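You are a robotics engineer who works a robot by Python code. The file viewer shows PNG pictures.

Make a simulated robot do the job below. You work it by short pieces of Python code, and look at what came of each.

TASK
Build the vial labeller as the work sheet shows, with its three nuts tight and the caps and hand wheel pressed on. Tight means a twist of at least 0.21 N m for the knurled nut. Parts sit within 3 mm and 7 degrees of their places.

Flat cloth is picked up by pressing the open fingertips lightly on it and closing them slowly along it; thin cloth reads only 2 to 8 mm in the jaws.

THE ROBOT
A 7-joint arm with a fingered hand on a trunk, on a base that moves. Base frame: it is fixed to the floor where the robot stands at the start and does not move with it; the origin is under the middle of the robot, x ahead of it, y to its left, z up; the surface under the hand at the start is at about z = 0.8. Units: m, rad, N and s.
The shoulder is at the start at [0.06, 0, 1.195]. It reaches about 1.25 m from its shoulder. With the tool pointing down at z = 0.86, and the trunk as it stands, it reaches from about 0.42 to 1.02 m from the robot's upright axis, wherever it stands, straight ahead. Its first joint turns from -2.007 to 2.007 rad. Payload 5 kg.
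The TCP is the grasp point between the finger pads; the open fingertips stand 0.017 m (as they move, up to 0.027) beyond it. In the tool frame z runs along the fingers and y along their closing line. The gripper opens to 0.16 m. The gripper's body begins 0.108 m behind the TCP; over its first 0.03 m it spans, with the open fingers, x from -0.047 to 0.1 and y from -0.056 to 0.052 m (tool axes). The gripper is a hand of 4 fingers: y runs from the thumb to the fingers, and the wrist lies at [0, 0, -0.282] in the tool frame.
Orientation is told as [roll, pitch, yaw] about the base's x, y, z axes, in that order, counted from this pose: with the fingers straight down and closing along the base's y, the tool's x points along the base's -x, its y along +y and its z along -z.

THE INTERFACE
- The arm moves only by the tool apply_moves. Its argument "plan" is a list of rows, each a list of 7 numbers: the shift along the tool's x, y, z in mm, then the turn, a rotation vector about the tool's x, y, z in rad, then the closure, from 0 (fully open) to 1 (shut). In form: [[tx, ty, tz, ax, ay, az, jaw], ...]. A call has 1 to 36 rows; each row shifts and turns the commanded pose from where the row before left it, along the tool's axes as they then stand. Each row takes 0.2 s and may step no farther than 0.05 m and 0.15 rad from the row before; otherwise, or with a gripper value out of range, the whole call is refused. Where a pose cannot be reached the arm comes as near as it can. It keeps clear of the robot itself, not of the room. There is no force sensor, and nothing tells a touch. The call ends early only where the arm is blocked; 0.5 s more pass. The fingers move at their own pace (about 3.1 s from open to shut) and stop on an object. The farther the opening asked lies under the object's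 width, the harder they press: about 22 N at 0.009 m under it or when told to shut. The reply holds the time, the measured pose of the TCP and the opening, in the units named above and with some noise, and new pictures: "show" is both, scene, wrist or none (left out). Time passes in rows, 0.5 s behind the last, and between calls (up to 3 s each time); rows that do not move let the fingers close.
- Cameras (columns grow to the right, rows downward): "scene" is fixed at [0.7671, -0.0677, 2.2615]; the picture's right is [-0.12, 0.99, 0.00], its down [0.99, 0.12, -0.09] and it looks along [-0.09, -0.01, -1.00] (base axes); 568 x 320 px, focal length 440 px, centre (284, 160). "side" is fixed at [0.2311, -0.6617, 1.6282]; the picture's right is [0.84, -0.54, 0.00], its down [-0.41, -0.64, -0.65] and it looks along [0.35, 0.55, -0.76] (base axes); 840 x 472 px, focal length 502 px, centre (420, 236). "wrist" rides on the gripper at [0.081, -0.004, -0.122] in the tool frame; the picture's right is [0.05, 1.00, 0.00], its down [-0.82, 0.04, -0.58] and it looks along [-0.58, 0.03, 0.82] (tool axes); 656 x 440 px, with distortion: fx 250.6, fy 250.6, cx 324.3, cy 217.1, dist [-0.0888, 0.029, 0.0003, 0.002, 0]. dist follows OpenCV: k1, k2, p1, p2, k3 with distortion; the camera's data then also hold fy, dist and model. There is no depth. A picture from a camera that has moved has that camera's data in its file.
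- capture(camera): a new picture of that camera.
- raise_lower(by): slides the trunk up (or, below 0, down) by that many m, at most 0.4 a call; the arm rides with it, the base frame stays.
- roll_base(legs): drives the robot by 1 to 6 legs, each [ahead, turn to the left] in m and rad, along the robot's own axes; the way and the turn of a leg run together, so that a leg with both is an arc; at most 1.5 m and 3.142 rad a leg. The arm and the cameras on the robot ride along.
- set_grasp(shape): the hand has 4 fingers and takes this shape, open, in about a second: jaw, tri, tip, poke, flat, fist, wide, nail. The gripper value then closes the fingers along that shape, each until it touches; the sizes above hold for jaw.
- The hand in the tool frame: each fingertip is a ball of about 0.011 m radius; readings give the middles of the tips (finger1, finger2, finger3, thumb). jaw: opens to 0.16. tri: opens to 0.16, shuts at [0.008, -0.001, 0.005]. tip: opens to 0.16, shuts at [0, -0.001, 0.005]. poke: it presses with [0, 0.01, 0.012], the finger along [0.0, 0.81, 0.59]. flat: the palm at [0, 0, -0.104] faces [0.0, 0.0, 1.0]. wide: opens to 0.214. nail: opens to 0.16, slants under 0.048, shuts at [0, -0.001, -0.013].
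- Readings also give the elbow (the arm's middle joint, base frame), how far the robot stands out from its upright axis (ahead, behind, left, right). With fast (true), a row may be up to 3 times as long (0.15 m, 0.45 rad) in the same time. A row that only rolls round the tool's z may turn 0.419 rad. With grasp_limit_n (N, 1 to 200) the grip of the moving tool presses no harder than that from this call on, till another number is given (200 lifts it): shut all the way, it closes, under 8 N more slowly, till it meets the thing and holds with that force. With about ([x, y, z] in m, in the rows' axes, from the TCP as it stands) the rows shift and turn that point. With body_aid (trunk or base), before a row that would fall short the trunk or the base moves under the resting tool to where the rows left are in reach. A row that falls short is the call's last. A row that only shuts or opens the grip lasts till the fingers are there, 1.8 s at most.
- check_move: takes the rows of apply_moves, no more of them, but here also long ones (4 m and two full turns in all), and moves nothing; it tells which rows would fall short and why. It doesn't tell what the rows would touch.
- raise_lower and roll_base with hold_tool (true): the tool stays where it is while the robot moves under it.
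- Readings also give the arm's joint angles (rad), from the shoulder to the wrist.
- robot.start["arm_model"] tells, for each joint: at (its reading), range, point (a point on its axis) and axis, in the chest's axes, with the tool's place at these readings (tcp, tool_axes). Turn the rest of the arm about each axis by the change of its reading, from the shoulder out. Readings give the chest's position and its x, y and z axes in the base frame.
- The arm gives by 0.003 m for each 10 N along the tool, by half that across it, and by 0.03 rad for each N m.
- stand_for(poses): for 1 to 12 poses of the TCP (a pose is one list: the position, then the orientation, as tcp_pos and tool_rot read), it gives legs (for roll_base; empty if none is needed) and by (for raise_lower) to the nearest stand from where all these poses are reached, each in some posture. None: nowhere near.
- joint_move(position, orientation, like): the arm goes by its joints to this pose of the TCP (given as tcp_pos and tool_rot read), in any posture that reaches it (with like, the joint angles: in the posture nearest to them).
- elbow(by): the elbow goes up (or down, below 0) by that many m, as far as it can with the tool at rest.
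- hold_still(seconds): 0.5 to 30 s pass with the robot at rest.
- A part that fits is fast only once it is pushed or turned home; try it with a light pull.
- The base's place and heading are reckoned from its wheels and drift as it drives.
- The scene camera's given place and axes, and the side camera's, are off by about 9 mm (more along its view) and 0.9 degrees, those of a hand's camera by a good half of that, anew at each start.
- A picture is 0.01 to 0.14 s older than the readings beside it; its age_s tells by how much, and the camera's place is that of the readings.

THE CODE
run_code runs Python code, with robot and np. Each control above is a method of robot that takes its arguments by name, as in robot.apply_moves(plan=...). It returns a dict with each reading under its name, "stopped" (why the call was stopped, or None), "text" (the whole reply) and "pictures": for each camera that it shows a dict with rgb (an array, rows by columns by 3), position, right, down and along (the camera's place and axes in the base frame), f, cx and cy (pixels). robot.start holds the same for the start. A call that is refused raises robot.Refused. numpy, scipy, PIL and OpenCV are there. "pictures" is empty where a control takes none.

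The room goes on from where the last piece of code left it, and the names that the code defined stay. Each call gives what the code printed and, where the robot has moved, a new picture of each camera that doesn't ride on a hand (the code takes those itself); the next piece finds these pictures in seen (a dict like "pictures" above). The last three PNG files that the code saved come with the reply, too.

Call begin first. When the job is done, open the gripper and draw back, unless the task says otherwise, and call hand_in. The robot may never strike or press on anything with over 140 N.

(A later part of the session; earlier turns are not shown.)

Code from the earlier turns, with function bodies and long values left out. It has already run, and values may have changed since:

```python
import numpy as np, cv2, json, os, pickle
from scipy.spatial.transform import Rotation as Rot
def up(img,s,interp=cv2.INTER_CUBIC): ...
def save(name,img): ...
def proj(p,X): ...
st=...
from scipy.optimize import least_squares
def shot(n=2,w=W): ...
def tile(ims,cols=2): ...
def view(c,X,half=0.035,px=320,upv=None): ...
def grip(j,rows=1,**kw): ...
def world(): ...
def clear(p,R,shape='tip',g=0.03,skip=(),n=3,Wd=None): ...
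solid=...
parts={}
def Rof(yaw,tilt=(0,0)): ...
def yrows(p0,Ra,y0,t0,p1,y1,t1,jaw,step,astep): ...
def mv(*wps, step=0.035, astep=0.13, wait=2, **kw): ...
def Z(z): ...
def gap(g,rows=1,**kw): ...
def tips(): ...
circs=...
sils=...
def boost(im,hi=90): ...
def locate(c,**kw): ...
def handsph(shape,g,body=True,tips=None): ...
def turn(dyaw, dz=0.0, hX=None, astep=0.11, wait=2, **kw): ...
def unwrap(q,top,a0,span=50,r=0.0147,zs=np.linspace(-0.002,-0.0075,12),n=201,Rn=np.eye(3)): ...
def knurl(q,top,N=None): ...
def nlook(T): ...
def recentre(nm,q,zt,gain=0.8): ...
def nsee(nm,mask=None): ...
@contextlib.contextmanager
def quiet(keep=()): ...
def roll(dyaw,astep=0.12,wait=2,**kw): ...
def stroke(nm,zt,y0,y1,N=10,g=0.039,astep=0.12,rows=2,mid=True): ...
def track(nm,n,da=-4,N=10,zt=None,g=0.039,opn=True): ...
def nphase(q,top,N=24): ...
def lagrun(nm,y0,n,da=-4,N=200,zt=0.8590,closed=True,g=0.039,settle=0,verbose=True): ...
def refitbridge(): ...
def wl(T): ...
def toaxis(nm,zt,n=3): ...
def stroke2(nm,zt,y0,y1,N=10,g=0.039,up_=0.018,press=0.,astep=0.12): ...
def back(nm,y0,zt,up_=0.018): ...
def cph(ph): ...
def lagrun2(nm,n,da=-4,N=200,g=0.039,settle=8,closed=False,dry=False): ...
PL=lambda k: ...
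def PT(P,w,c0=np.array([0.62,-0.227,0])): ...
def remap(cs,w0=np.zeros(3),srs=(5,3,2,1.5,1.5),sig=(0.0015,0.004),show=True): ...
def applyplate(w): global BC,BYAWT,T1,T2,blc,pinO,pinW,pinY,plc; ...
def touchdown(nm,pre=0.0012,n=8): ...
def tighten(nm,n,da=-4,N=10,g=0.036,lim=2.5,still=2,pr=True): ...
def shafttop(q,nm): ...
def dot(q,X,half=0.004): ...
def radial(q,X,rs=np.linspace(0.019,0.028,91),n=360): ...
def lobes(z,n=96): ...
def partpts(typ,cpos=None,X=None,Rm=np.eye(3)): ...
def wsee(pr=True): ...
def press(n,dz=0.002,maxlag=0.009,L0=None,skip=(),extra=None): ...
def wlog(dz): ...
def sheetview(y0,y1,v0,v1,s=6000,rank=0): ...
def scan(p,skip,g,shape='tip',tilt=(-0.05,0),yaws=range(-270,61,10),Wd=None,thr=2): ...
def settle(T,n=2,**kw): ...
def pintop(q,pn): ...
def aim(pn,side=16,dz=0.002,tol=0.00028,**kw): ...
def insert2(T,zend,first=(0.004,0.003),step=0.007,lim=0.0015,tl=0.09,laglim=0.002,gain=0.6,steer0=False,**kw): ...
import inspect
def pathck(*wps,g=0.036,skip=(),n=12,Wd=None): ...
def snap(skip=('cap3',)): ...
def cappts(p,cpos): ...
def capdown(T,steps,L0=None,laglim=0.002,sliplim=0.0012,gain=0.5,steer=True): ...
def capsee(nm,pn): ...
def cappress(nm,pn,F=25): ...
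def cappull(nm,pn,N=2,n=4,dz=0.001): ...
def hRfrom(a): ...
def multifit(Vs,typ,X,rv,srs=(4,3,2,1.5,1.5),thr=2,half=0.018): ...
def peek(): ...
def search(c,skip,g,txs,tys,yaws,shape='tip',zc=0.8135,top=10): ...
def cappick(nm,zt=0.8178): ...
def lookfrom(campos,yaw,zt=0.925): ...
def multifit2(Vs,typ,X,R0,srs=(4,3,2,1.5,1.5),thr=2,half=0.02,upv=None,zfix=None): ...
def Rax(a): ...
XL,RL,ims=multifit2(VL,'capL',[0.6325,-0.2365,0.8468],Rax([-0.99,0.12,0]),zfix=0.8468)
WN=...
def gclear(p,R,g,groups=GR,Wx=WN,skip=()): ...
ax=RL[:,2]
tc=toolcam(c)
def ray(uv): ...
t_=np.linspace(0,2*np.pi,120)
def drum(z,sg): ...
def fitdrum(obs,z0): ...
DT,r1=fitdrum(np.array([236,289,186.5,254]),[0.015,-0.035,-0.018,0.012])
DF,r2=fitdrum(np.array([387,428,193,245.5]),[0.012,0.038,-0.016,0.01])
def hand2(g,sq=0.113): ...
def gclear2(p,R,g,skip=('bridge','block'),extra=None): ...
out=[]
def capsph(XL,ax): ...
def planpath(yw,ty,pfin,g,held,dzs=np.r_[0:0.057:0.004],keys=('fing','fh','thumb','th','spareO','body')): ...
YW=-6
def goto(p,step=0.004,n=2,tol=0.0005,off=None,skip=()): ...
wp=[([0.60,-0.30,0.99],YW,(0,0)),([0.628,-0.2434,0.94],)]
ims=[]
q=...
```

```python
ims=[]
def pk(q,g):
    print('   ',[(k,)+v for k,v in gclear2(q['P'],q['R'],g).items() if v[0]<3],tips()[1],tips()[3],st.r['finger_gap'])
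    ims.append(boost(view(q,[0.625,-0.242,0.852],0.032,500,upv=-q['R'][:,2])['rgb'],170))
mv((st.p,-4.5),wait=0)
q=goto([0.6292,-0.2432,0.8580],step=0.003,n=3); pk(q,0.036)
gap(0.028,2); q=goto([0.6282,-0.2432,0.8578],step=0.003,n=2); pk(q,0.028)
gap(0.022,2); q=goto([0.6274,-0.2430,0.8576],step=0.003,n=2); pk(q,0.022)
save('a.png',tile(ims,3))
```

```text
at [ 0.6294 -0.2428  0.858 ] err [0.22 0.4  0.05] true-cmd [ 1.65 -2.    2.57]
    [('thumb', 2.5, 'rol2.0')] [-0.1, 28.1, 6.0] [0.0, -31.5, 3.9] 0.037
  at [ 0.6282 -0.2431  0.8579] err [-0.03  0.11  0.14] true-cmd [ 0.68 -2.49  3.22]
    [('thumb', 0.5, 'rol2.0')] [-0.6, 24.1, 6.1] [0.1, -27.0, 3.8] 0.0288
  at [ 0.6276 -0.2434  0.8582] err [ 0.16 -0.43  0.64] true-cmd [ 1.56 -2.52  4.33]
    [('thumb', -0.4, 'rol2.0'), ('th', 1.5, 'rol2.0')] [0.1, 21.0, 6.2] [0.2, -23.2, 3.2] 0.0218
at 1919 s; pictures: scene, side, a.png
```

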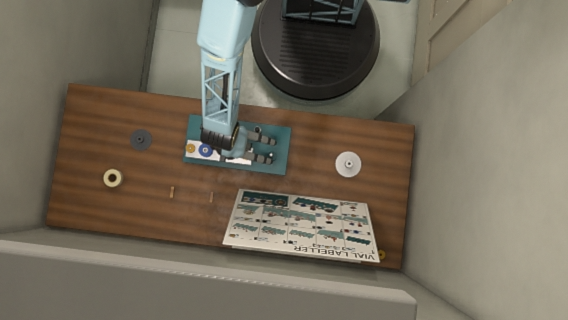

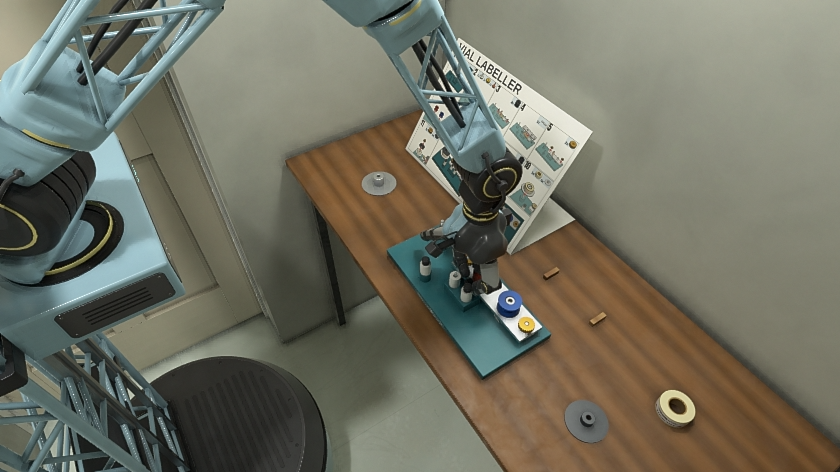

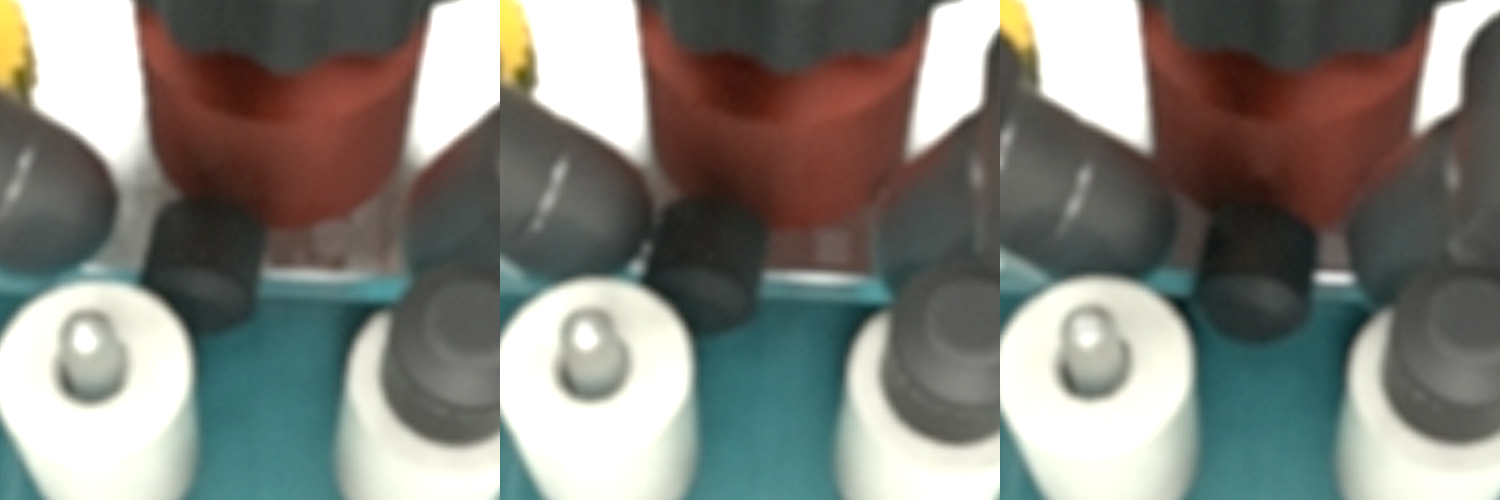

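```python
with quiet(): q=locate(shot(4))
XL2,RL2,im_=multifit2([q],'capL',[0.6308,-0.2425,0.8468],RL,zfix=0.8468,srs=(3,2,1.5,1.5)); print(XL2,RL2[:,2])
tp=np.array(st.r['fingertips']); 
for i in (1,3): B=q['P']+q['R']@tp[i]; print('tip',B,'s mm %.1f'%((B-XL2)@RL2[:,2]*1e3),'above axis %.1f'%((B[2]-XL2[2])*1e3))
save('a.png',im_[0])
```

```text
[ 0.6313 -0.2438  0.8468] [-0.9946  0.1039  0.0038]
tip [ 0.629  -0.2226  0.852 ] s mm 4.5 above axis 5.3
tip [ 0.6255 -0.2666  0.8552] s mm 3.5 above axis 8.4
at 1919 s; pictures: a.png
```

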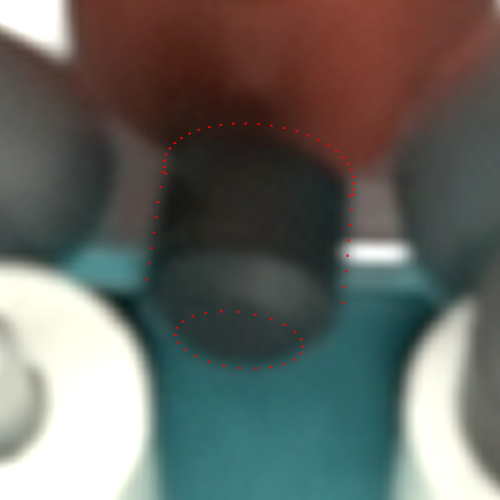

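```python
ims=[]; mv(st.p+[0.0005,0,0],wait=2)
grip(1.0,3,grasp_limit_n=3)
with quiet(): q=locate(shot(2))
print(q['P'],(q['P']-st.p)*1e3,tips()); pk(q,0.015)
XL3,RL3,im_=multifit2([q],'capL',XL2,RL2,zfix=0.8468,srs=(2,1.5,1.5)); print(XL3,RL3[:,2])
mv((st.p+[0.0,-0.001,0.007],None,None,0.0025),wait=2)
with quiet(): q=locate(shot(2))
print(q['P'],(q['P']-st.p)*1e3,tips()); pk(q,0.015)
save('a.png',tile(ims,2))
```

```text
[ 0.6273 -0.2443  0.8587] [ 0.8135 -3.3405  4.7773] [[29.9, 114.6, -5.8], [0.5, 15.6, 6.7], [-30.6, 114.9, -5.5], [-0.3, -18.8, 3.9]]
    [('fing', 0.9, 'red.0'), ('thumb', -0.6, 'rol2.0'), ('th', 0.6, 'rol2.0')] [0.5, 15.6, 6.7] [-0.3, -18.8, 3.9] 0.0098
[ 0.6309 -0.2449  0.8468] [-0.9989  0.0463  0.0098]
[ 0.6278 -0.2438  0.8632] [ 1.2657 -1.9097  2.2451] [[29.6, 112.7, -4.2], [0.5, 15.6, 6.7], [-30.3, 111.4, -5.2], [-0.1, -18.0, 4.7]]
    [('fing', 0.8, 'red.0'), ('thumb', -0.2, 'rol2.0'), ('th', 0.0, 'wheel.1')] [0.5, 15.6, 6.7] [-0.1, -18.0, 4.7] 0.0085
at 1923 s; pictures: scene, side, a.png
```

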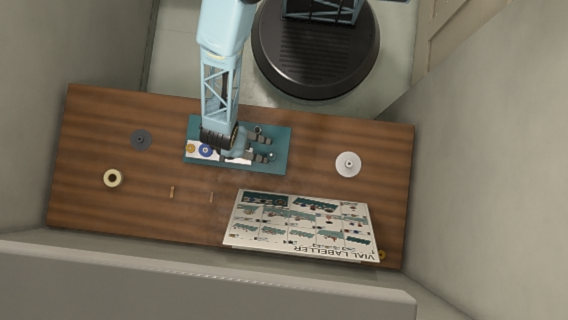

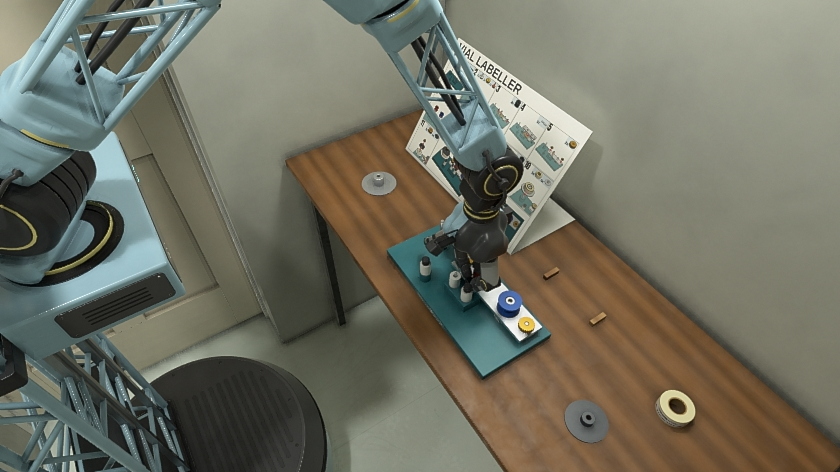

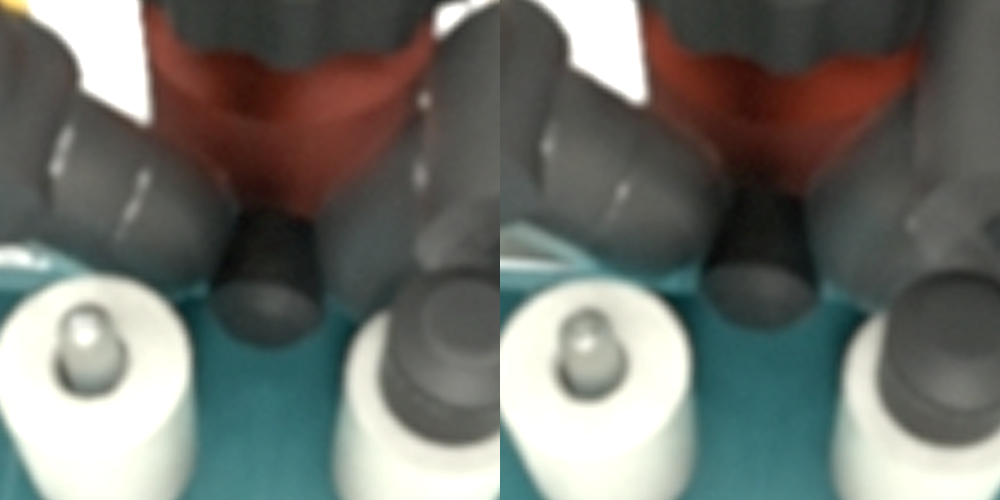

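```python
off=q['P']-st.p; ims=[]
ex=[(0.6277,-0.2440,0.8698),(0.6273,-0.2450,0.8738),(0.6258,-0.2452,0.8778),(0.6248,-0.2448,0.8818),(0.6240,-0.2436,0.8858),(0.6228,-0.2434,0.8898),(0.6217,-0.2434,0.8938),(0.6205,-0.2434,0.899),(0.6195,-0.2434,0.906)]
wp=[([0.615,-0.235,0.925],),([0.595,-0.10,0.925],),([0.575,-0.01,0.87],),(Z(0.835),)]
p_save=st.p.copy(); st.p=np.array(ex[-1]); m=pathck(*wp,g=0.016); st.p=p_save; assert m>2
sep=lambda:(np.array(st.r['fingertips'])[1,1]-np.array(st.r['fingertips'])[3,1])
mv(*[(np.array(e)-off,None,None,0.008) for e in ex],wait=0); print(tips(),sep())
c=shot(1); ims.append(boost(view(c,c['P']+[0,0,-0.01],0.032,500,upv=-c['R'][:,2])['rgb'],170))
if sep()>0.028:
    mv(*[(np.array([a if a is not None else b for a,b in zip(w[0],[0.575,-0.01,0])])-off,) for w in wp],wait=0,step=0.035); print(tips(),sep())
    c=shot(1); ims.append(boost(view(c,c['P']+[0,0,-0.01],0.032,500,upv=-c['R'][:,2])['rgb'],170))
    with quiet(): q=locate(c)
    off=q['P']-st.p; mv((np.r_[0.575,-0.01,0.8200]-off,None,None,0.005),wait=2); print(tips(),sep())
    with quiet(): q=locate(shot(2))
    print(q['P']); ims.append(boost(view(q,q['P']+[0,0,-0.01],0.032,500,upv=-c['R'][:,2])['rgb'],170))
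save('a.png',tile(ims,3))
```

```text
leg [ 0.615 -0.235  0.925] -4.5 (7.0, 'wheel.1', np.float64(0.0))
  leg [ 0.595 -0.1    0.925] -4.5 (14.6, 'post', np.float64(0.18))
  leg [ 0.575 -0.01   0.87 ] -4.5 (44.6, 'post', np.float64(0.09))
  leg [ 0.575 -0.01   0.835] -4.5 (18.0, 'table', np.float64(1.0))
[[29.6, 112.7, -4.2], [0.5, 15.6, 6.7], [-29.7, 110.6, -3.3], [-0.1, -18.0, 4.7]] 0.0336
[[29.6, 112.7, -4.2], [0.5, 15.6, 6.7], [-29.7, 110.6, -3.3], [-0.1, -18.0, 4.7]] 0.0336
[[29.6, 112.7, -4.2], [0.5, 15.6, 6.7], [-29.7, 110.6, -3.3], [-0.1, -18.0, 4.7]] 0.0336
[ 0.5745 -0.0108  0.8194]
at 1928 s; pictures: scene, side, a.png
```

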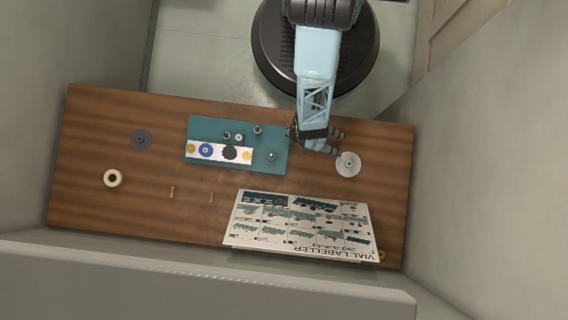

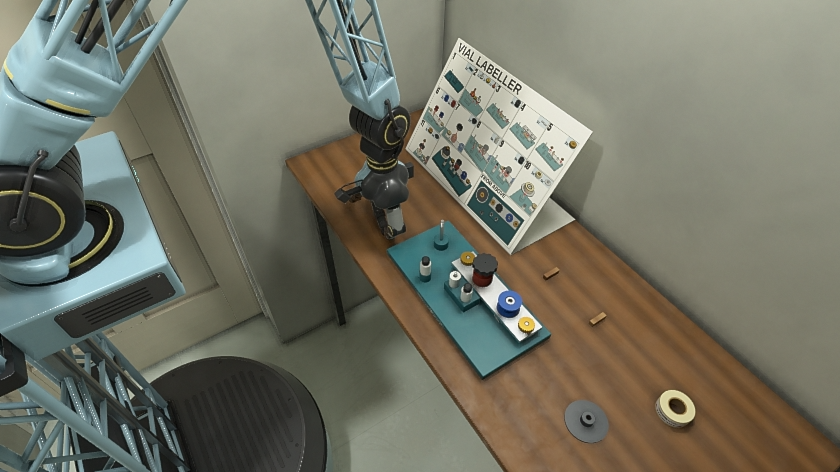

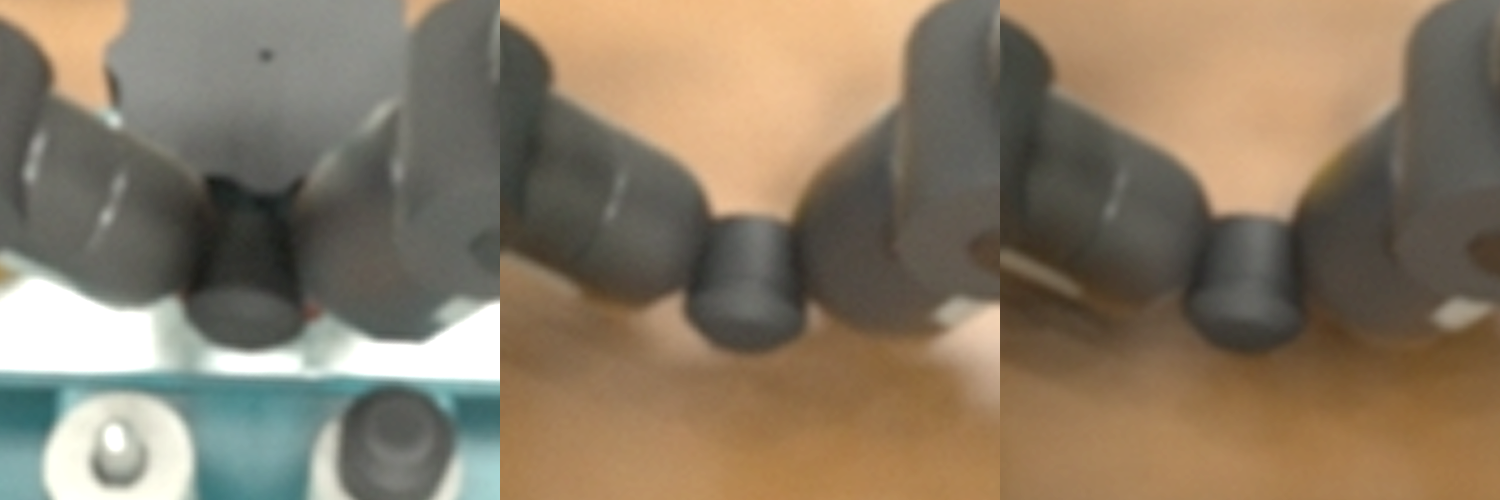

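```python
def Pfrom(G,yw,tilt): return np.array(G)-Rof(np.radians(yw),tilt)@[0,-0.0005,0.005]
st.off=q['P']-st.p
mv((st.p+[0,0,0.003],None,None,0.003),(np.r_[0.566,-0.010,0.8225]-st.off,15,None,0.006),wait=1)
q=goto([0.566,-0.010,0.8193],step=0.003,n=1); gap(0.023,2)
with quiet(): q=locate(shot(3))
X0=q['P']+q['R']@[-0.004,-0.001,0.011]; X0[2]=0.8078
XL,RL,im_=multifit2([q],'capL',X0,Rax(q['R'][:,0]*[1,1,0]),zfix=0.8078,srs=(4,3,2,1.5)); print(XL,RL[:,2],np.degrees(np.arctan2(-RL[1,2],-RL[0,2]))); save('a.png',im_[0])
Wd=world()
for ty in (0.55,0.62,0.68): print(ty,clear(Pfrom(np.r_[(XL+0.008*RL[:,2])[:2],0.8135],15,(0,ty)),Rof(np.radians(15),(0,ty)),'tip',0.023,(),4,Wd))
for t in ((-0.08,-0.7),(-0.12,-0.75)): print(t,clear(Pfrom([0.62,0.0,0.815],15,t),Rof(np.radians(15),t),'tip',0.016,(),4,Wd))
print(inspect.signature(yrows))
rows,Ra=yrows(st.p,st.R,st.yaw,st.tilt,Pfrom([0.566,-0.01,0.815],15,(0,0.62)),st.yaw,np.array([0,0.62]),st.jaw,0.03,0.13)
r2,Rb=yrows(Pfrom([0.566,-0.01,0.815],15,(0,0.62)),Ra,st.yaw,np.array([0,0.62]),Pfrom([0.61,0.0,0.82],15,(-0.1,-0.75)),st.yaw,np.array([-0.1,-0.75]),st.jaw,0.03,0.13)
print(robot.check_move(plan=[list(map(float,r)) for r in rows+r2])['text'][:500])
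```

```text
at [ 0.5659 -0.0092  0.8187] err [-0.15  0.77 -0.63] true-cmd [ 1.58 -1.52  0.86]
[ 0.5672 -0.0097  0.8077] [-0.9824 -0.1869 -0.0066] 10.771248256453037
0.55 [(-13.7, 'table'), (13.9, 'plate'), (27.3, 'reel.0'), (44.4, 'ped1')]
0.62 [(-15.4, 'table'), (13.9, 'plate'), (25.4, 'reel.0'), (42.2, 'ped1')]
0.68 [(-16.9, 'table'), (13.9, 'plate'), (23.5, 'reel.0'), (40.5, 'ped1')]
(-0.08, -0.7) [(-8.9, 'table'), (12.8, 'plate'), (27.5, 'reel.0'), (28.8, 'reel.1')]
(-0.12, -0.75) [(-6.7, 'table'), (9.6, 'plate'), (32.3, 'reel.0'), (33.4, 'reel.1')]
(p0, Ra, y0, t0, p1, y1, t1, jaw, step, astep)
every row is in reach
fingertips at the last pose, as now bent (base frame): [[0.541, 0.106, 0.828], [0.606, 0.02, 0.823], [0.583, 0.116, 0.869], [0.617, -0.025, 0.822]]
at 1932 s; pictures: scene, side, a.png
```

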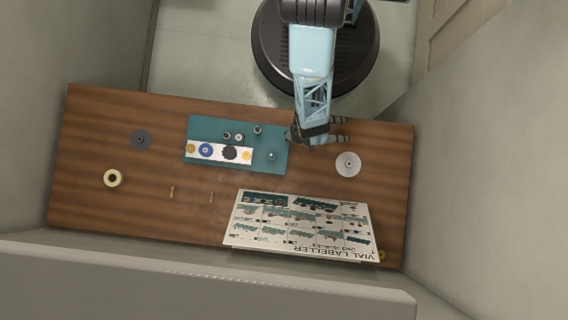

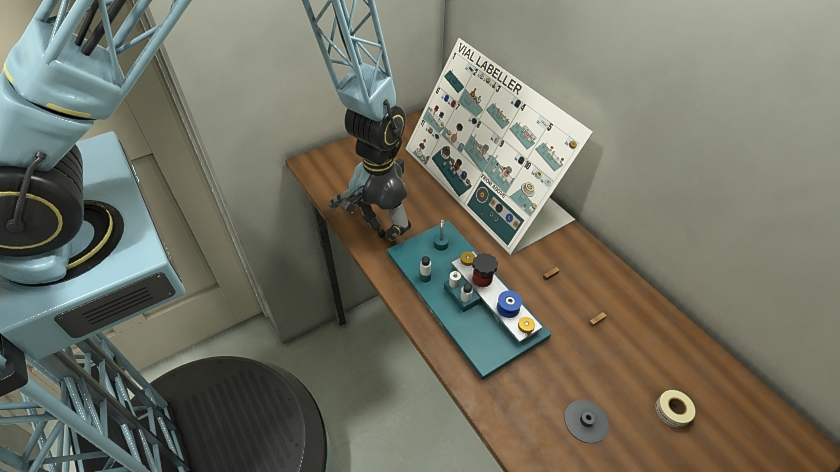

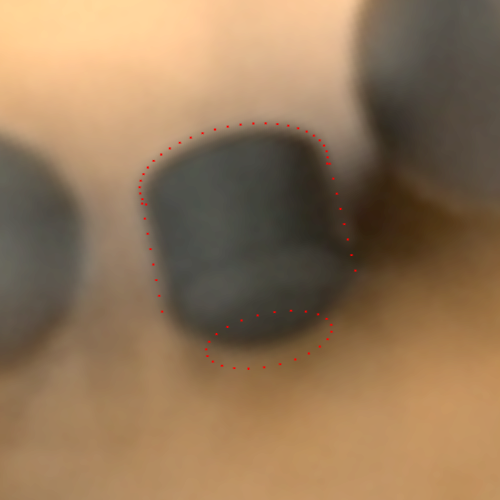

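```python
def cl3(G,yw,t,g,n=3,skip=()):
    R_=Rof(np.radians(yw),t); H=hand2(g); S=np.vstack([H[k] for k in H if k!='spareS']); P=Pfrom(G,yw,t)+S[:,:3]@R_.T
    return sorted((round(float((f(P)-S[:,3]).min())*1e3,1),k) for k,f in Wd.items() if k not in skip)[:n]
for yw in (-25,-15,-5):
    for G in ([0.585,-0.085,0.8315],[0.60,-0.085,0.8315]):
        print(yw,G,cl3(G,yw,(0,-0.85),0.022,4),cl3(G,yw,(0,0),0.026,4,skip=('plate',)))
def rowsto(*wps):
    rows=[];p0=st.p;Ra=st.R;y0=st.yaw;t0=st.tilt
    for p1,y1,t1 in wps:
        r_,Ra=yrows(p0,Ra,y0,t0,np.array(p1),np.radians(y1),np.array(t1,float),st.jaw,0.05,0.14); rows+=r_; p0=np.array(p1);y0=np.radians(y1);t0=np.array(t1,float)
    return [list(map(float,r)) for r in rows]
for ty in (-0.8,-0.9):
    r=robot.check_move(plan=rowsto((Pfrom([0.566,-0.01,0.84],11,(0,0.6)),11,(0,0.6)),(Pfrom([0.59,-0.085,0.8315],-15,(0,ty)),-15,(0,ty)))); print(r['text'][:300])
```

```text
-25 [0.585, -0.085, 0.8315] [(1.4, 'plate'), (4.6, 'table'), (35.6, 'rol1.0'), (36.5, 'ped2')] [(10.5, 'cap1.0'), (12.1, 'cap1.1'), (16.5, 'rol1.0'), (16.6, 'pinA')]
-25 [0.6, -0.085, 0.8315] [(1.4, 'plate'), (4.6, 'table'), (30.8, 'ped1'), (33.7, 'rol1.0')] [(8.4, 'cap1.0'), (9.9, 'cap1.1'), (14.6, 'pinA'), (15.1, 'rol1.0')]
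-15 [0.585, -0.085, 0.8315] [(1.4, 'plate'), (4.6, 'table'), (31.3, 'rol1.0'), (32.5, 'ped2')] [(5.3, 'cap1.0'), (6.5, 'cap1.1'), (11.5, 'pinA'), (13.0, 'rol1.0')]
-15 [0.6, -0.085, 0.8315] [(1.4, 'plate'), (4.6, 'table'), (20.9, 'rol1.0'), (23.4, 'cap1.0')] [(7.8, 'cap1.0'), (9.1, 'cap1.1'), (13.9, 'pinA'), (14.6, 'rol1.0')]
-5 [0.585, -0.085, 0.8315] [(1.4, 'plate'), (4.6, 'table'), (18.5, 'rol1.0'), (21.0, 'cap1.0')] [(4.8, 'cap1.0'), (5.9, 'cap1.1'), (11.0, 'pinA'), (12.7, 'rol1.0')]
-5 [0.6, -0.085, 0.8315] [(1.4, 'plate'), (4.6, 'table'), (8.2, 'rol1.0'), (10.6, 'cap1.0')] [(11.8, 'cap1.0'), (13.4, 'cap1.1'), (17.4, 'rol1.0'), (17.8, 'pinA')]
every row is in reach
fingertips at the last pose, as now bent (base frame): [[0.59, 0.042, 0.826], [0.599, -0.066, 0.833], [0.63, 0.031, 0.87], [0.585, -0.11, 0.835]]
every row is in reach
fingertips at the last pose, as now bent (base frame): [[0.591, 0.042, 0.823], [0.599, -0.066, 0.833], [0.626, 0.032, 0.87], [0.585, -0.11, 0.835]]
at 1932 s; pictures: scene, side
```

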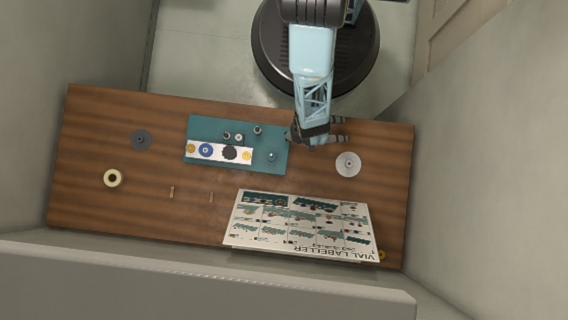

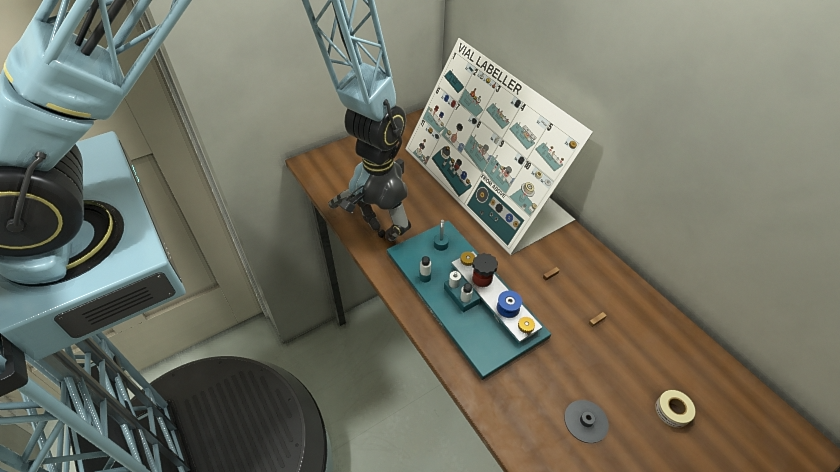

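```python
gap(0.028,2); G=np.r_[(XL+0.009*RL[:,2])[:2],0.835]
mv((st.p+[0,0,0.02],None,None,0.007),(Pfrom(G,11,(0,0.6))-st.off,11,(0,0.6)),wait=3,astep=0.1)
with quiet(): q=locate(shot(3))
st.off=q['P']-st.p; print(st.off*1e3)
XL,RL,im_=multifit2([q],'capL',XL,RL,zfix=0.8078,srs=(5,4,3,2,1.5)); yw=np.degrees(np.arctan2(-RL[1,2],-RL[0,2])); print(XL,RL[:,2],yw); ims=im_
G=np.r_[(XL+0.0085*RL[:,2])[:2],0.8165]; mv((st.p,yw),wait=0); q=goto(Pfrom(G,yw,(0,0.6)),step=0.005,n=2)
XL,RL,im_=multifit2([q],'capL',XL,RL,zfix=0.8078,srs=(3,2,1.5)); print(XL,RL[:,2]); ims+=im_
tp=np.array(st.r['fingertips'])
for i in (1,3): B=q['P']+q['R']@tp[i]; print('tip',B,'s mm %.1f'%((B-XL)@RL[:,2]*1e3),'side %.1f'%((B-XL)@np.cross([0,0,1],RL[:,2])*1e3),'above axis %.1f'%((B[2]-XL[2])*1e3))
save('a.png',tile(ims,2)); save('b.png',up(q['rgb'],2))
```

```text
[ 1.6972 -2.1204  2.5038]
[ 0.5673 -0.0096  0.8078] [-0.9711 -0.2386 -0.0043] 13.802498926399146
  at [ 0.5616 -0.0112  0.8209] err [-0.09 -0.7   0.27] true-cmd [ 1.39 -2.32  3.14]
[ 0.5673 -0.0096  0.8078] [-0.9729 -0.231  -0.0014]
tip [0.5525 0.0112 0.8147] s mm 9.6 side -23.6 above axis 6.9
tip [ 0.5648 -0.0367  0.8165] s mm 8.7 side 25.8 above axis 8.7
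at 1939 s; pictures: scene, side, a.png, b.png
```

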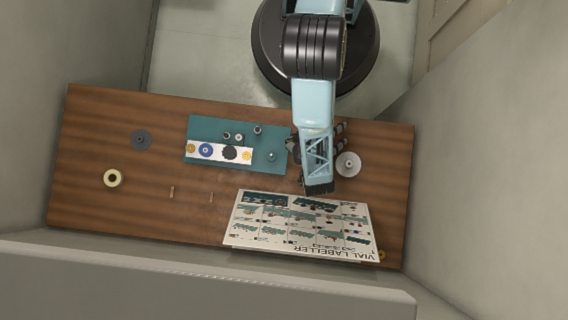

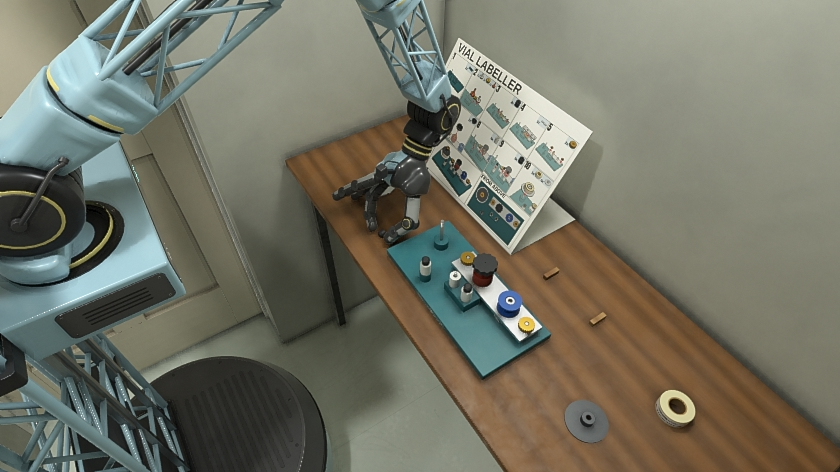

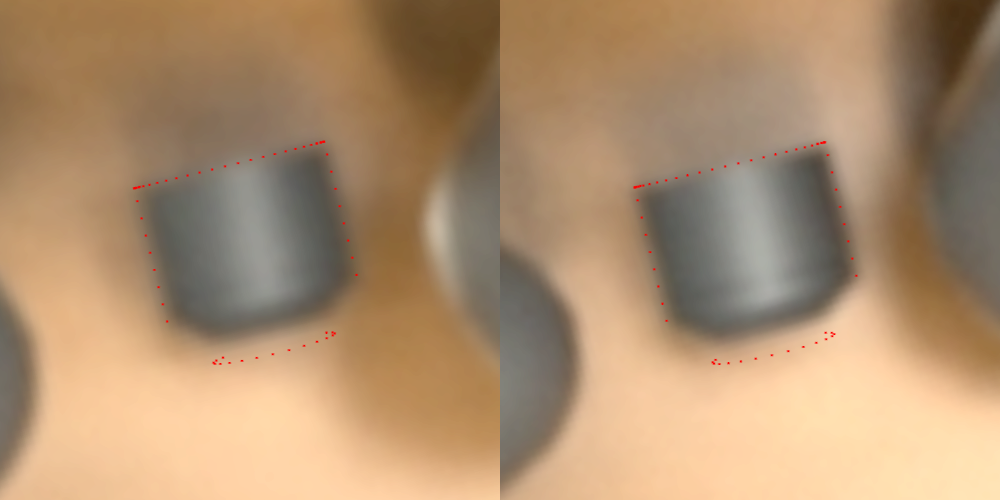

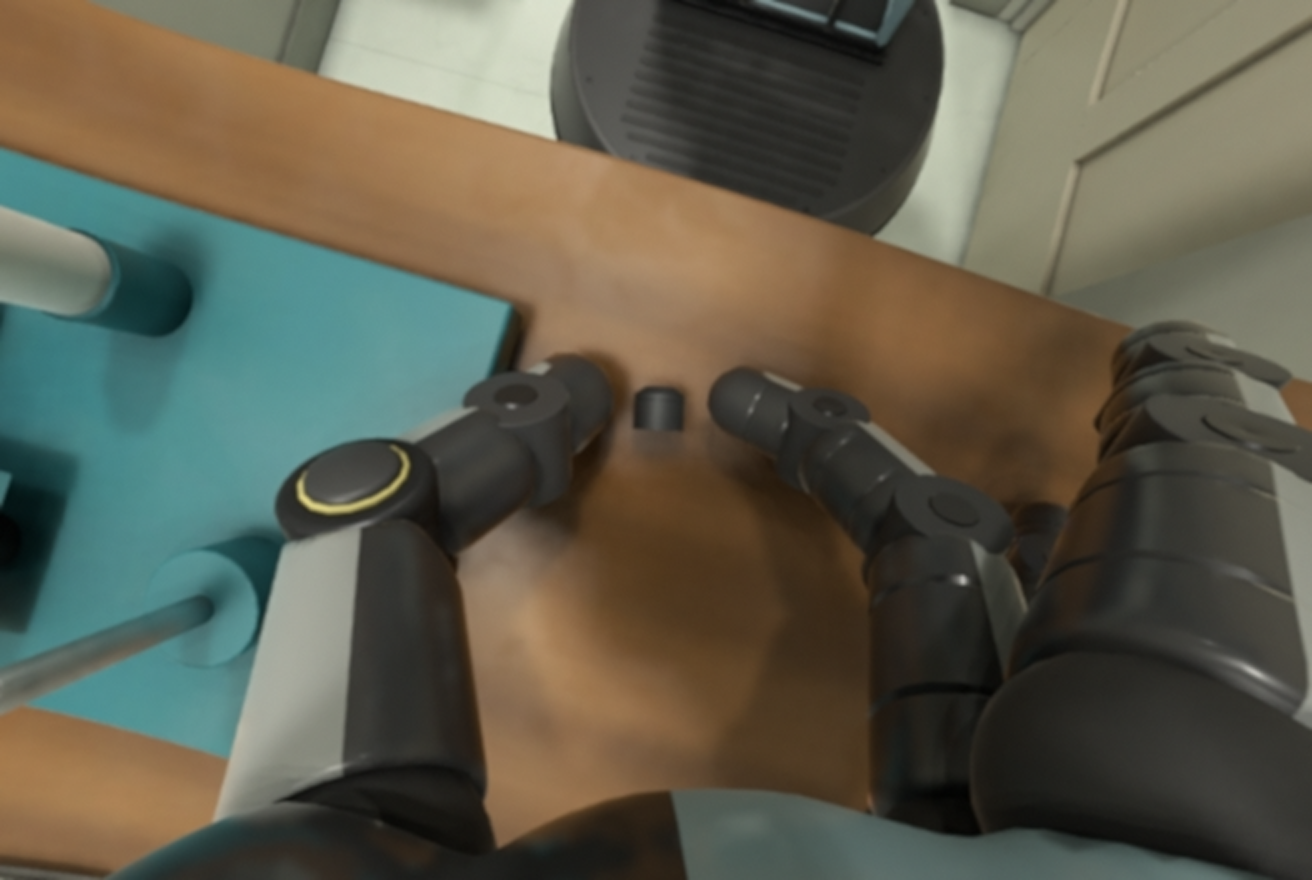

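```python
ims=[]
def pk2(q,half=0.025): ims.append(boost(view(q,q['P']+q['R']@[0,0,0.008],half,500,upv=-q['R'][:,2])['rgb'],170)); print('  tcp',q['P'],'t-c',np.round((q['P']-st.p)*1e3,2),tips(),st.r['finger_gap'])
mv((st.p+[0.0005,0.0005,-0.0032],None,None,0.002),wait=3)
with quiet(): q=locate(shot(2))
pk2(q); grip(1.0,3,grasp_limit_n=3)
with quiet(): q=locate(shot(2))
pk2(q); mv((st.p+[0,0,0.012],None,None,0.003),wait=3)
with quiet(): q=locate(shot(2))
pk2(q); save('a.png',tile(ims,3))
```

```text
tcp [ 0.5613 -0.0107  0.8178] t-c [ 0.53 -2.28  3.23] [[30.7, 123.9, -15.6], [-0.6, 23.9, 7.1], [-29.8, 123.7, -14.7], [0.0, -28.0, 3.6]] 0.0272
  tcp [ 0.5619 -0.0106  0.818 ] t-c [ 1.19 -2.19  3.46] [[29.4, 111.1, -5.3], [-0.5, 11.3, 6.4], [-29.7, 115.2, -7.2], [-0.4, -20.1, 3.8]] 0.008
  tcp [ 0.5619 -0.0102  0.8285] t-c [ 1.17 -1.81  1.93] [[29.3, 124.6, -15.2], [0.4, 8.1, 6.6], [-30.1, 123.9, -14.6], [-0.4, -12.1, 3.7]] 0.0003
at 1944 s; pictures: scene, side, a.png
```

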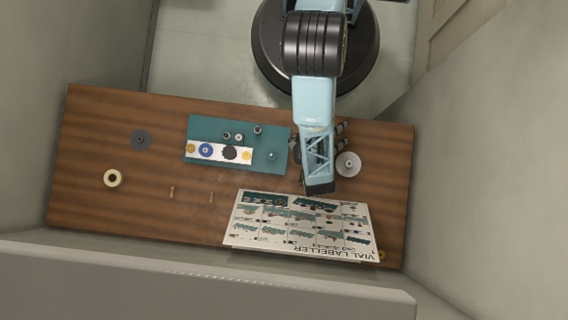

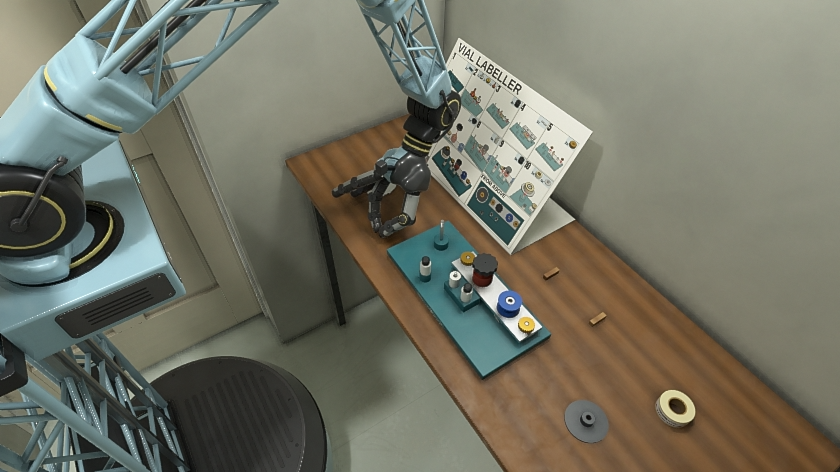

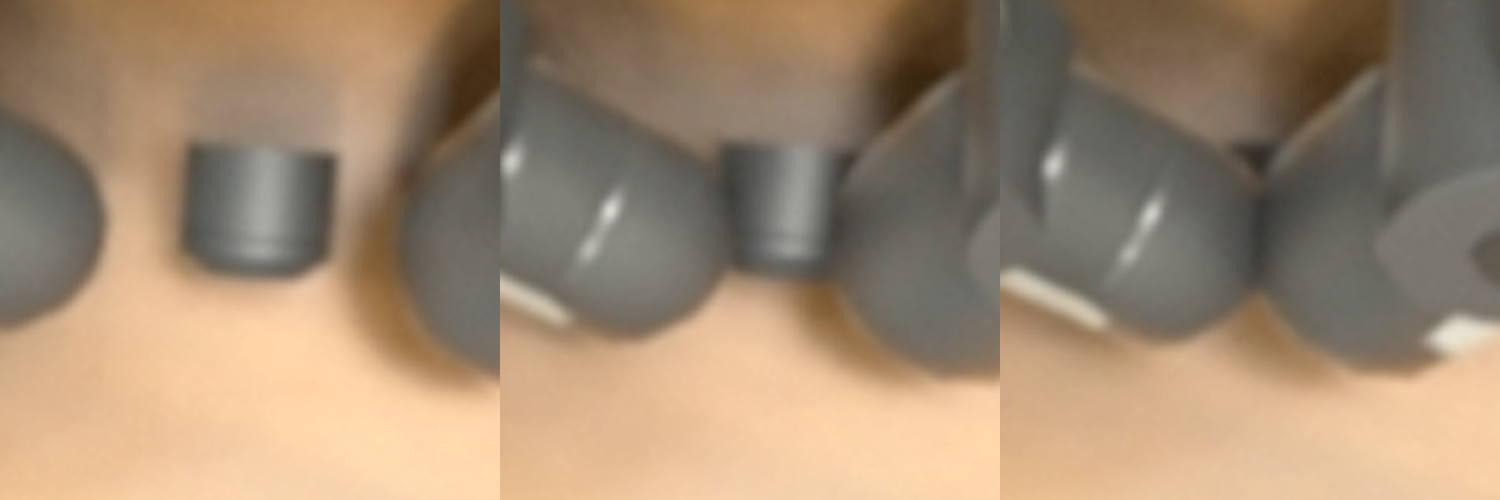

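```python
ims=[]; gap(0.028,2)
with quiet(): q=locate(shot(3))
st.off=q['P']-st.p
solid['capL']=[(0.0081,0,0.011),(0.005,0.011,0.0139)]; circs['capL']=[(0.0078,0.0),(0.005,0.0139)]; sils['capL']=[(0.0078,0.0005,0.0105)]
XL,RL,im_=multifit2([q],'capL',XL+[0,-0.002,0],RL,zfix=0.8078,srs=(7,5,4,3,2,1.5)); yw=np.degrees(np.arctan2(-RL[1,2],-RL[0,2])); print(XL,RL[:,2],yw); ims+=im_
G=np.r_[(XL+0.0058*RL[:,2])[:2],0.8155]; mv((st.p,yw),wait=0); q=goto(Pfrom(G,yw,(0,0.6)),step=0.005,n=3)
gap(0.019,2)
with quiet(): q=locate(shot(2))
pk2(q)
XL,RL,im_=multifit2([q],'capL',XL,RL,zfix=0.8078,srs=(3,2,1.5)); print(XL,RL[:,2])
tp=np.array(st.r['fingertips'])
for i in (1,3): B=q['P']+q['R']@tp[i]; print('tip',B,'s mm %.1f'%((B-XL)@RL[:,2]*1e3),'side %.1f'%((B-XL)@np.cross([0,0,1],RL[:,2])*1e3),'above axis %.1f'%((B[2]-XL[2])*1e3))
save('a.png',tile(ims,2))
```

```text
[ 0.5689 -0.0116  0.8078] [-0.9616 -0.2745  0.0025] 15.931808384058982
  at [ 0.566  -0.0116  0.8206] err [0.14 0.35 0.93] true-cmd [ 1.34 -1.5   2.82]
  tcp [ 0.5659 -0.0114  0.8199] t-c [ 1.21 -1.33  2.21] [[30.0, 121.2, -11.4], [0.2, 18.5, 5.8], [-29.5, 122.6, -13.5], [-0.3, -22.5, 4.1]] 0.0181
[ 0.5692 -0.0123  0.8078] [-0.9581 -0.2866 -0.0017]
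tip [0.5576 0.0055 0.8153] s mm 6.0 side -20.4 above axis 7.5
tip [ 0.57   -0.0336  0.8163] s mm 5.3 side 20.7 above axis 8.5
at 1948 s; pictures: scene, side, a.png
```

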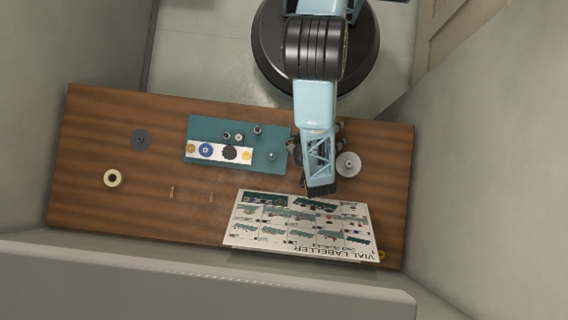

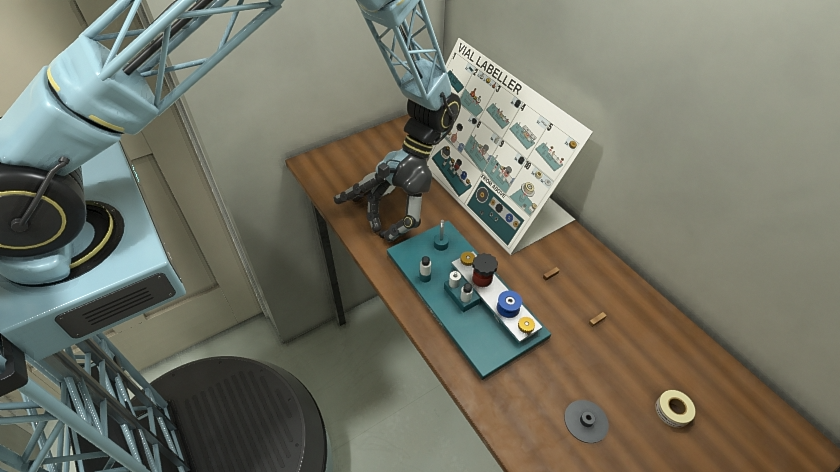

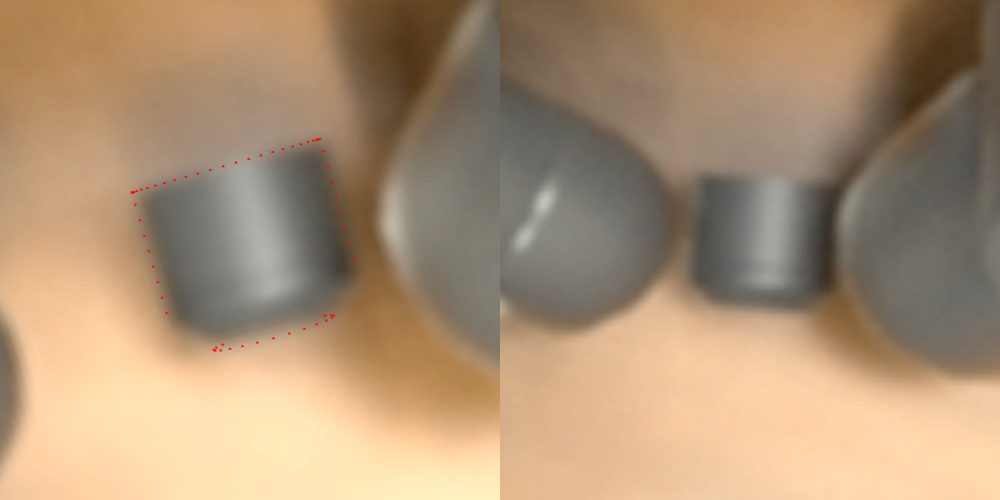

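```python
ims=[]; mv((st.p+[0,0,-0.0022],None,None,0.002),wait=3)
with quiet(): q=locate(shot(2))
pk2(q); grip(1.0,3,grasp_limit_n=3)
with quiet(): q=locate(shot(2))
pk2(q); mv((st.p+[0,0,0.010],None,None,0.002),wait=3)
with quiet(): q=locate(shot(2))
pk2(q); save('a.png',tile(ims,3))
```

```text
tcp [ 0.566  -0.0115  0.8178] t-c [ 1.29 -1.42  2.25] [[30.0, 124.6, -14.8], [0.2, 19.7, 6.3], [-30.1, 123.7, -15.3], [-0.3, -22.5, 4.1]] 0.0202
  tcp [ 0.5667 -0.0117  0.8196] t-c [ 1.98 -1.61  4.08] [[30.5, 112.0, -4.7], [-0.2, 15.3, 6.6], [-30.3, 115.3, -6.5], [0.0, -16.8, 4.2]] 0.0095
  tcp [ 0.5663 -0.0118  0.8273] t-c [ 1.58 -1.68  1.74] [[30.0, 119.2, -9.1], [0.5, 9.7, 5.7], [-30.3, 115.3, -6.5], [-0.7, -11.0, 4.5]] 0.0001
at 1953 s; pictures: scene, side, a.png
```

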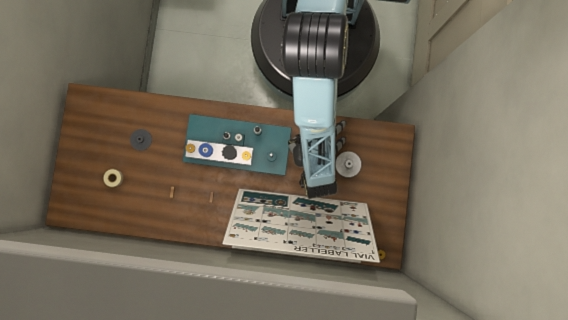

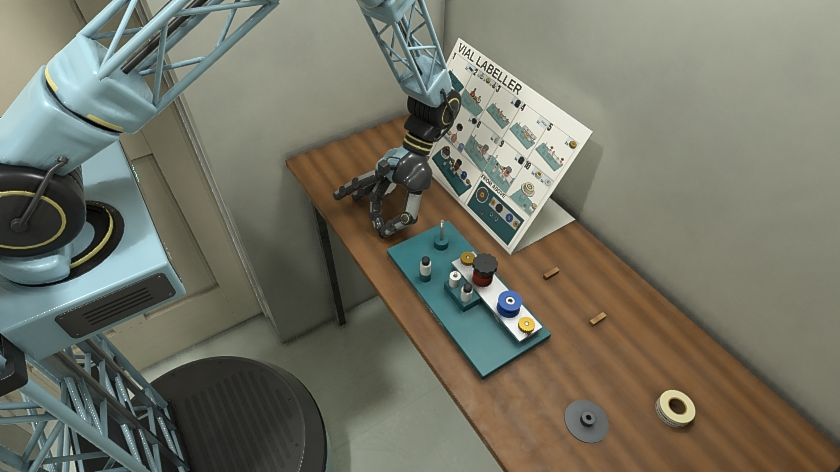

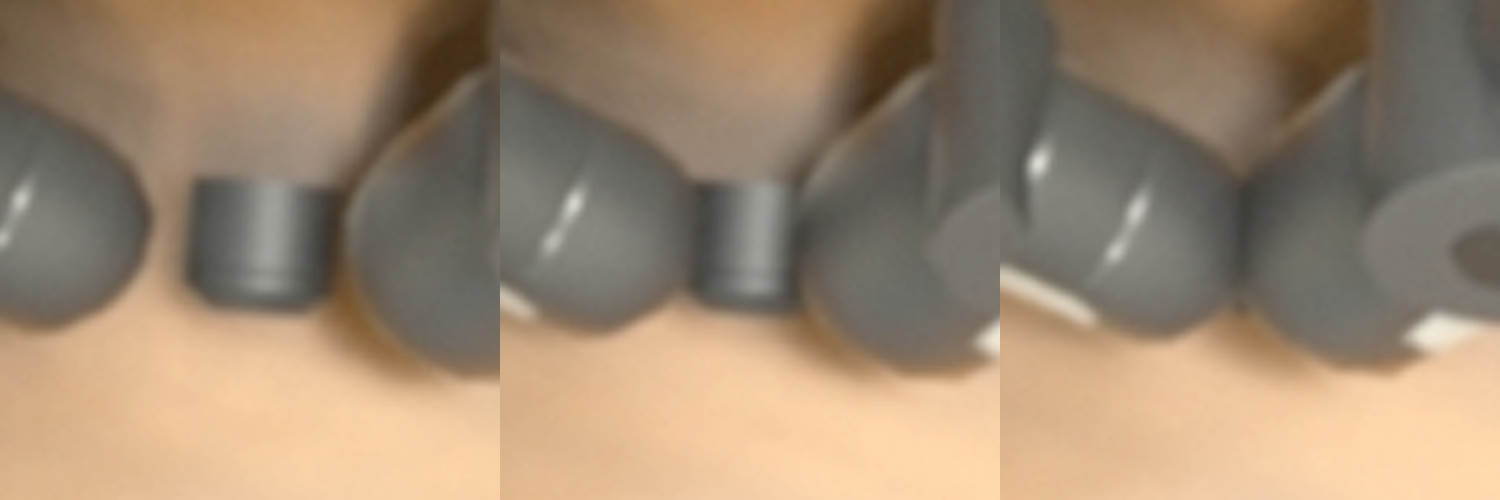

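```python
gap(0.028,2); mv((st.p+[0,0,0.012],None,None,0.006),wait=1); Wd=world(); rl=parts['reel'][0]
for yw in (-150,-135,-120):
    t=(-0.05,1.12); R_=Rof(np.radians(yw),t); a_t=Rof(0,(0,-0.25)).T@np.array([-1.,0,0])
    print(yw,'cap axis after',np.round(R_@a_t,3),cl3(np.r_[rl[:2],0.835],yw,t,0.015,5))
    r=robot.check_move(plan=rowsto((Pfrom([0.60,0.05,0.87],16,(0,0)),16,(0,0)),(Pfrom([0.60,0.05,0.87],yw,(0,0)),yw,(0,0)),(Pfrom(np.r_[rl[:2],0.835],yw,t),yw,t))[:36]) if False else None
    rows=[]; p0=st.p; R0=st.R
    for p1,R1 in ((Pfrom([0.60,0.05,0.87],16,(0,0)),Rof(np.radians(16))),(Pfrom([0.60,0.05,0.87],yw,(0,0)),Rof(np.radians(yw))),(Pfrom(np.r_[rl[:2],0.835],yw,t),R_)):
        rows.append(list(map(float,np.r_[R0.T@(p1-p0)*1e3,Rot.from_matrix(R0.T@R1).as_rotvec(),st.jaw]))); p0,R0=p1,R1
    print('   ',robot.check_move(plan=rows)['text'][:260].replace('\n',' | '))
with quiet(): q=locate(shot(3))
XL,RL,im_=multifit2([q],'capL',XL,RL,zfix=0.8078,srs=(7,5,4,3,2,1.5)); yw=np.degrees(np.arctan2(-RL[1,2],-RL[0,2])); print(XL,RL[:,2],yw); save('a.png',im_[0])
```

```text
-150 cap axis after [0.156 0.13  0.979] [(-0.7, 'reel.1'), (5.9, 'table'), (18.9, 'reel.0'), (65.2, 'plate'), (71.6, 'sheet')]
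    every row is in reach | fingertips at the last pose, as now bent (base frame): [[0.697, 0.024, 0.876], [0.655, 0.113, 0.836], [0.676, 0.012, 0.821], [0.629, 0.158, 0.835]]
-135 cap axis after [ 0.486  0.035 -0.873] [(-71.8, 'wallL'), (-40.8, 'table'), (-3.3, 'reel.0'), (-1.8, 'reel.1'), (30.9, 'sheet')]
    would fall short: row 3 (row 3: the arm would meet the robot's body; short by 0.008 m and 0.244 rad; the last pose is in reach with the trunk moved by -0.25 m; with body_aid the robot looks for a place from which the rows are in reach) | fingertips at the last p
-120 cap axis after [0.663 0.683 0.306] [(-35.0, 'table'), (-13.5, 'reel.0'), (-5.3, 'foot'), (-4.7, 'sheet'), (-2.6, 'reel.1')]
    would fall short: row 3 (row 3: the arm would meet the robot's body; short by 0.03 m and 0.82 rad; the last pose is in reach with the trunk moved by -0.45 m; with body_aid the robot looks for a place from which the rows are in reach) | fingertips at the last pos
[ 0.5681 -0.0123  0.8078] [-0.9453 -0.3262  0.0085] 19.0380844924904
at 1955 s; pictures: scene, side, a.png
```

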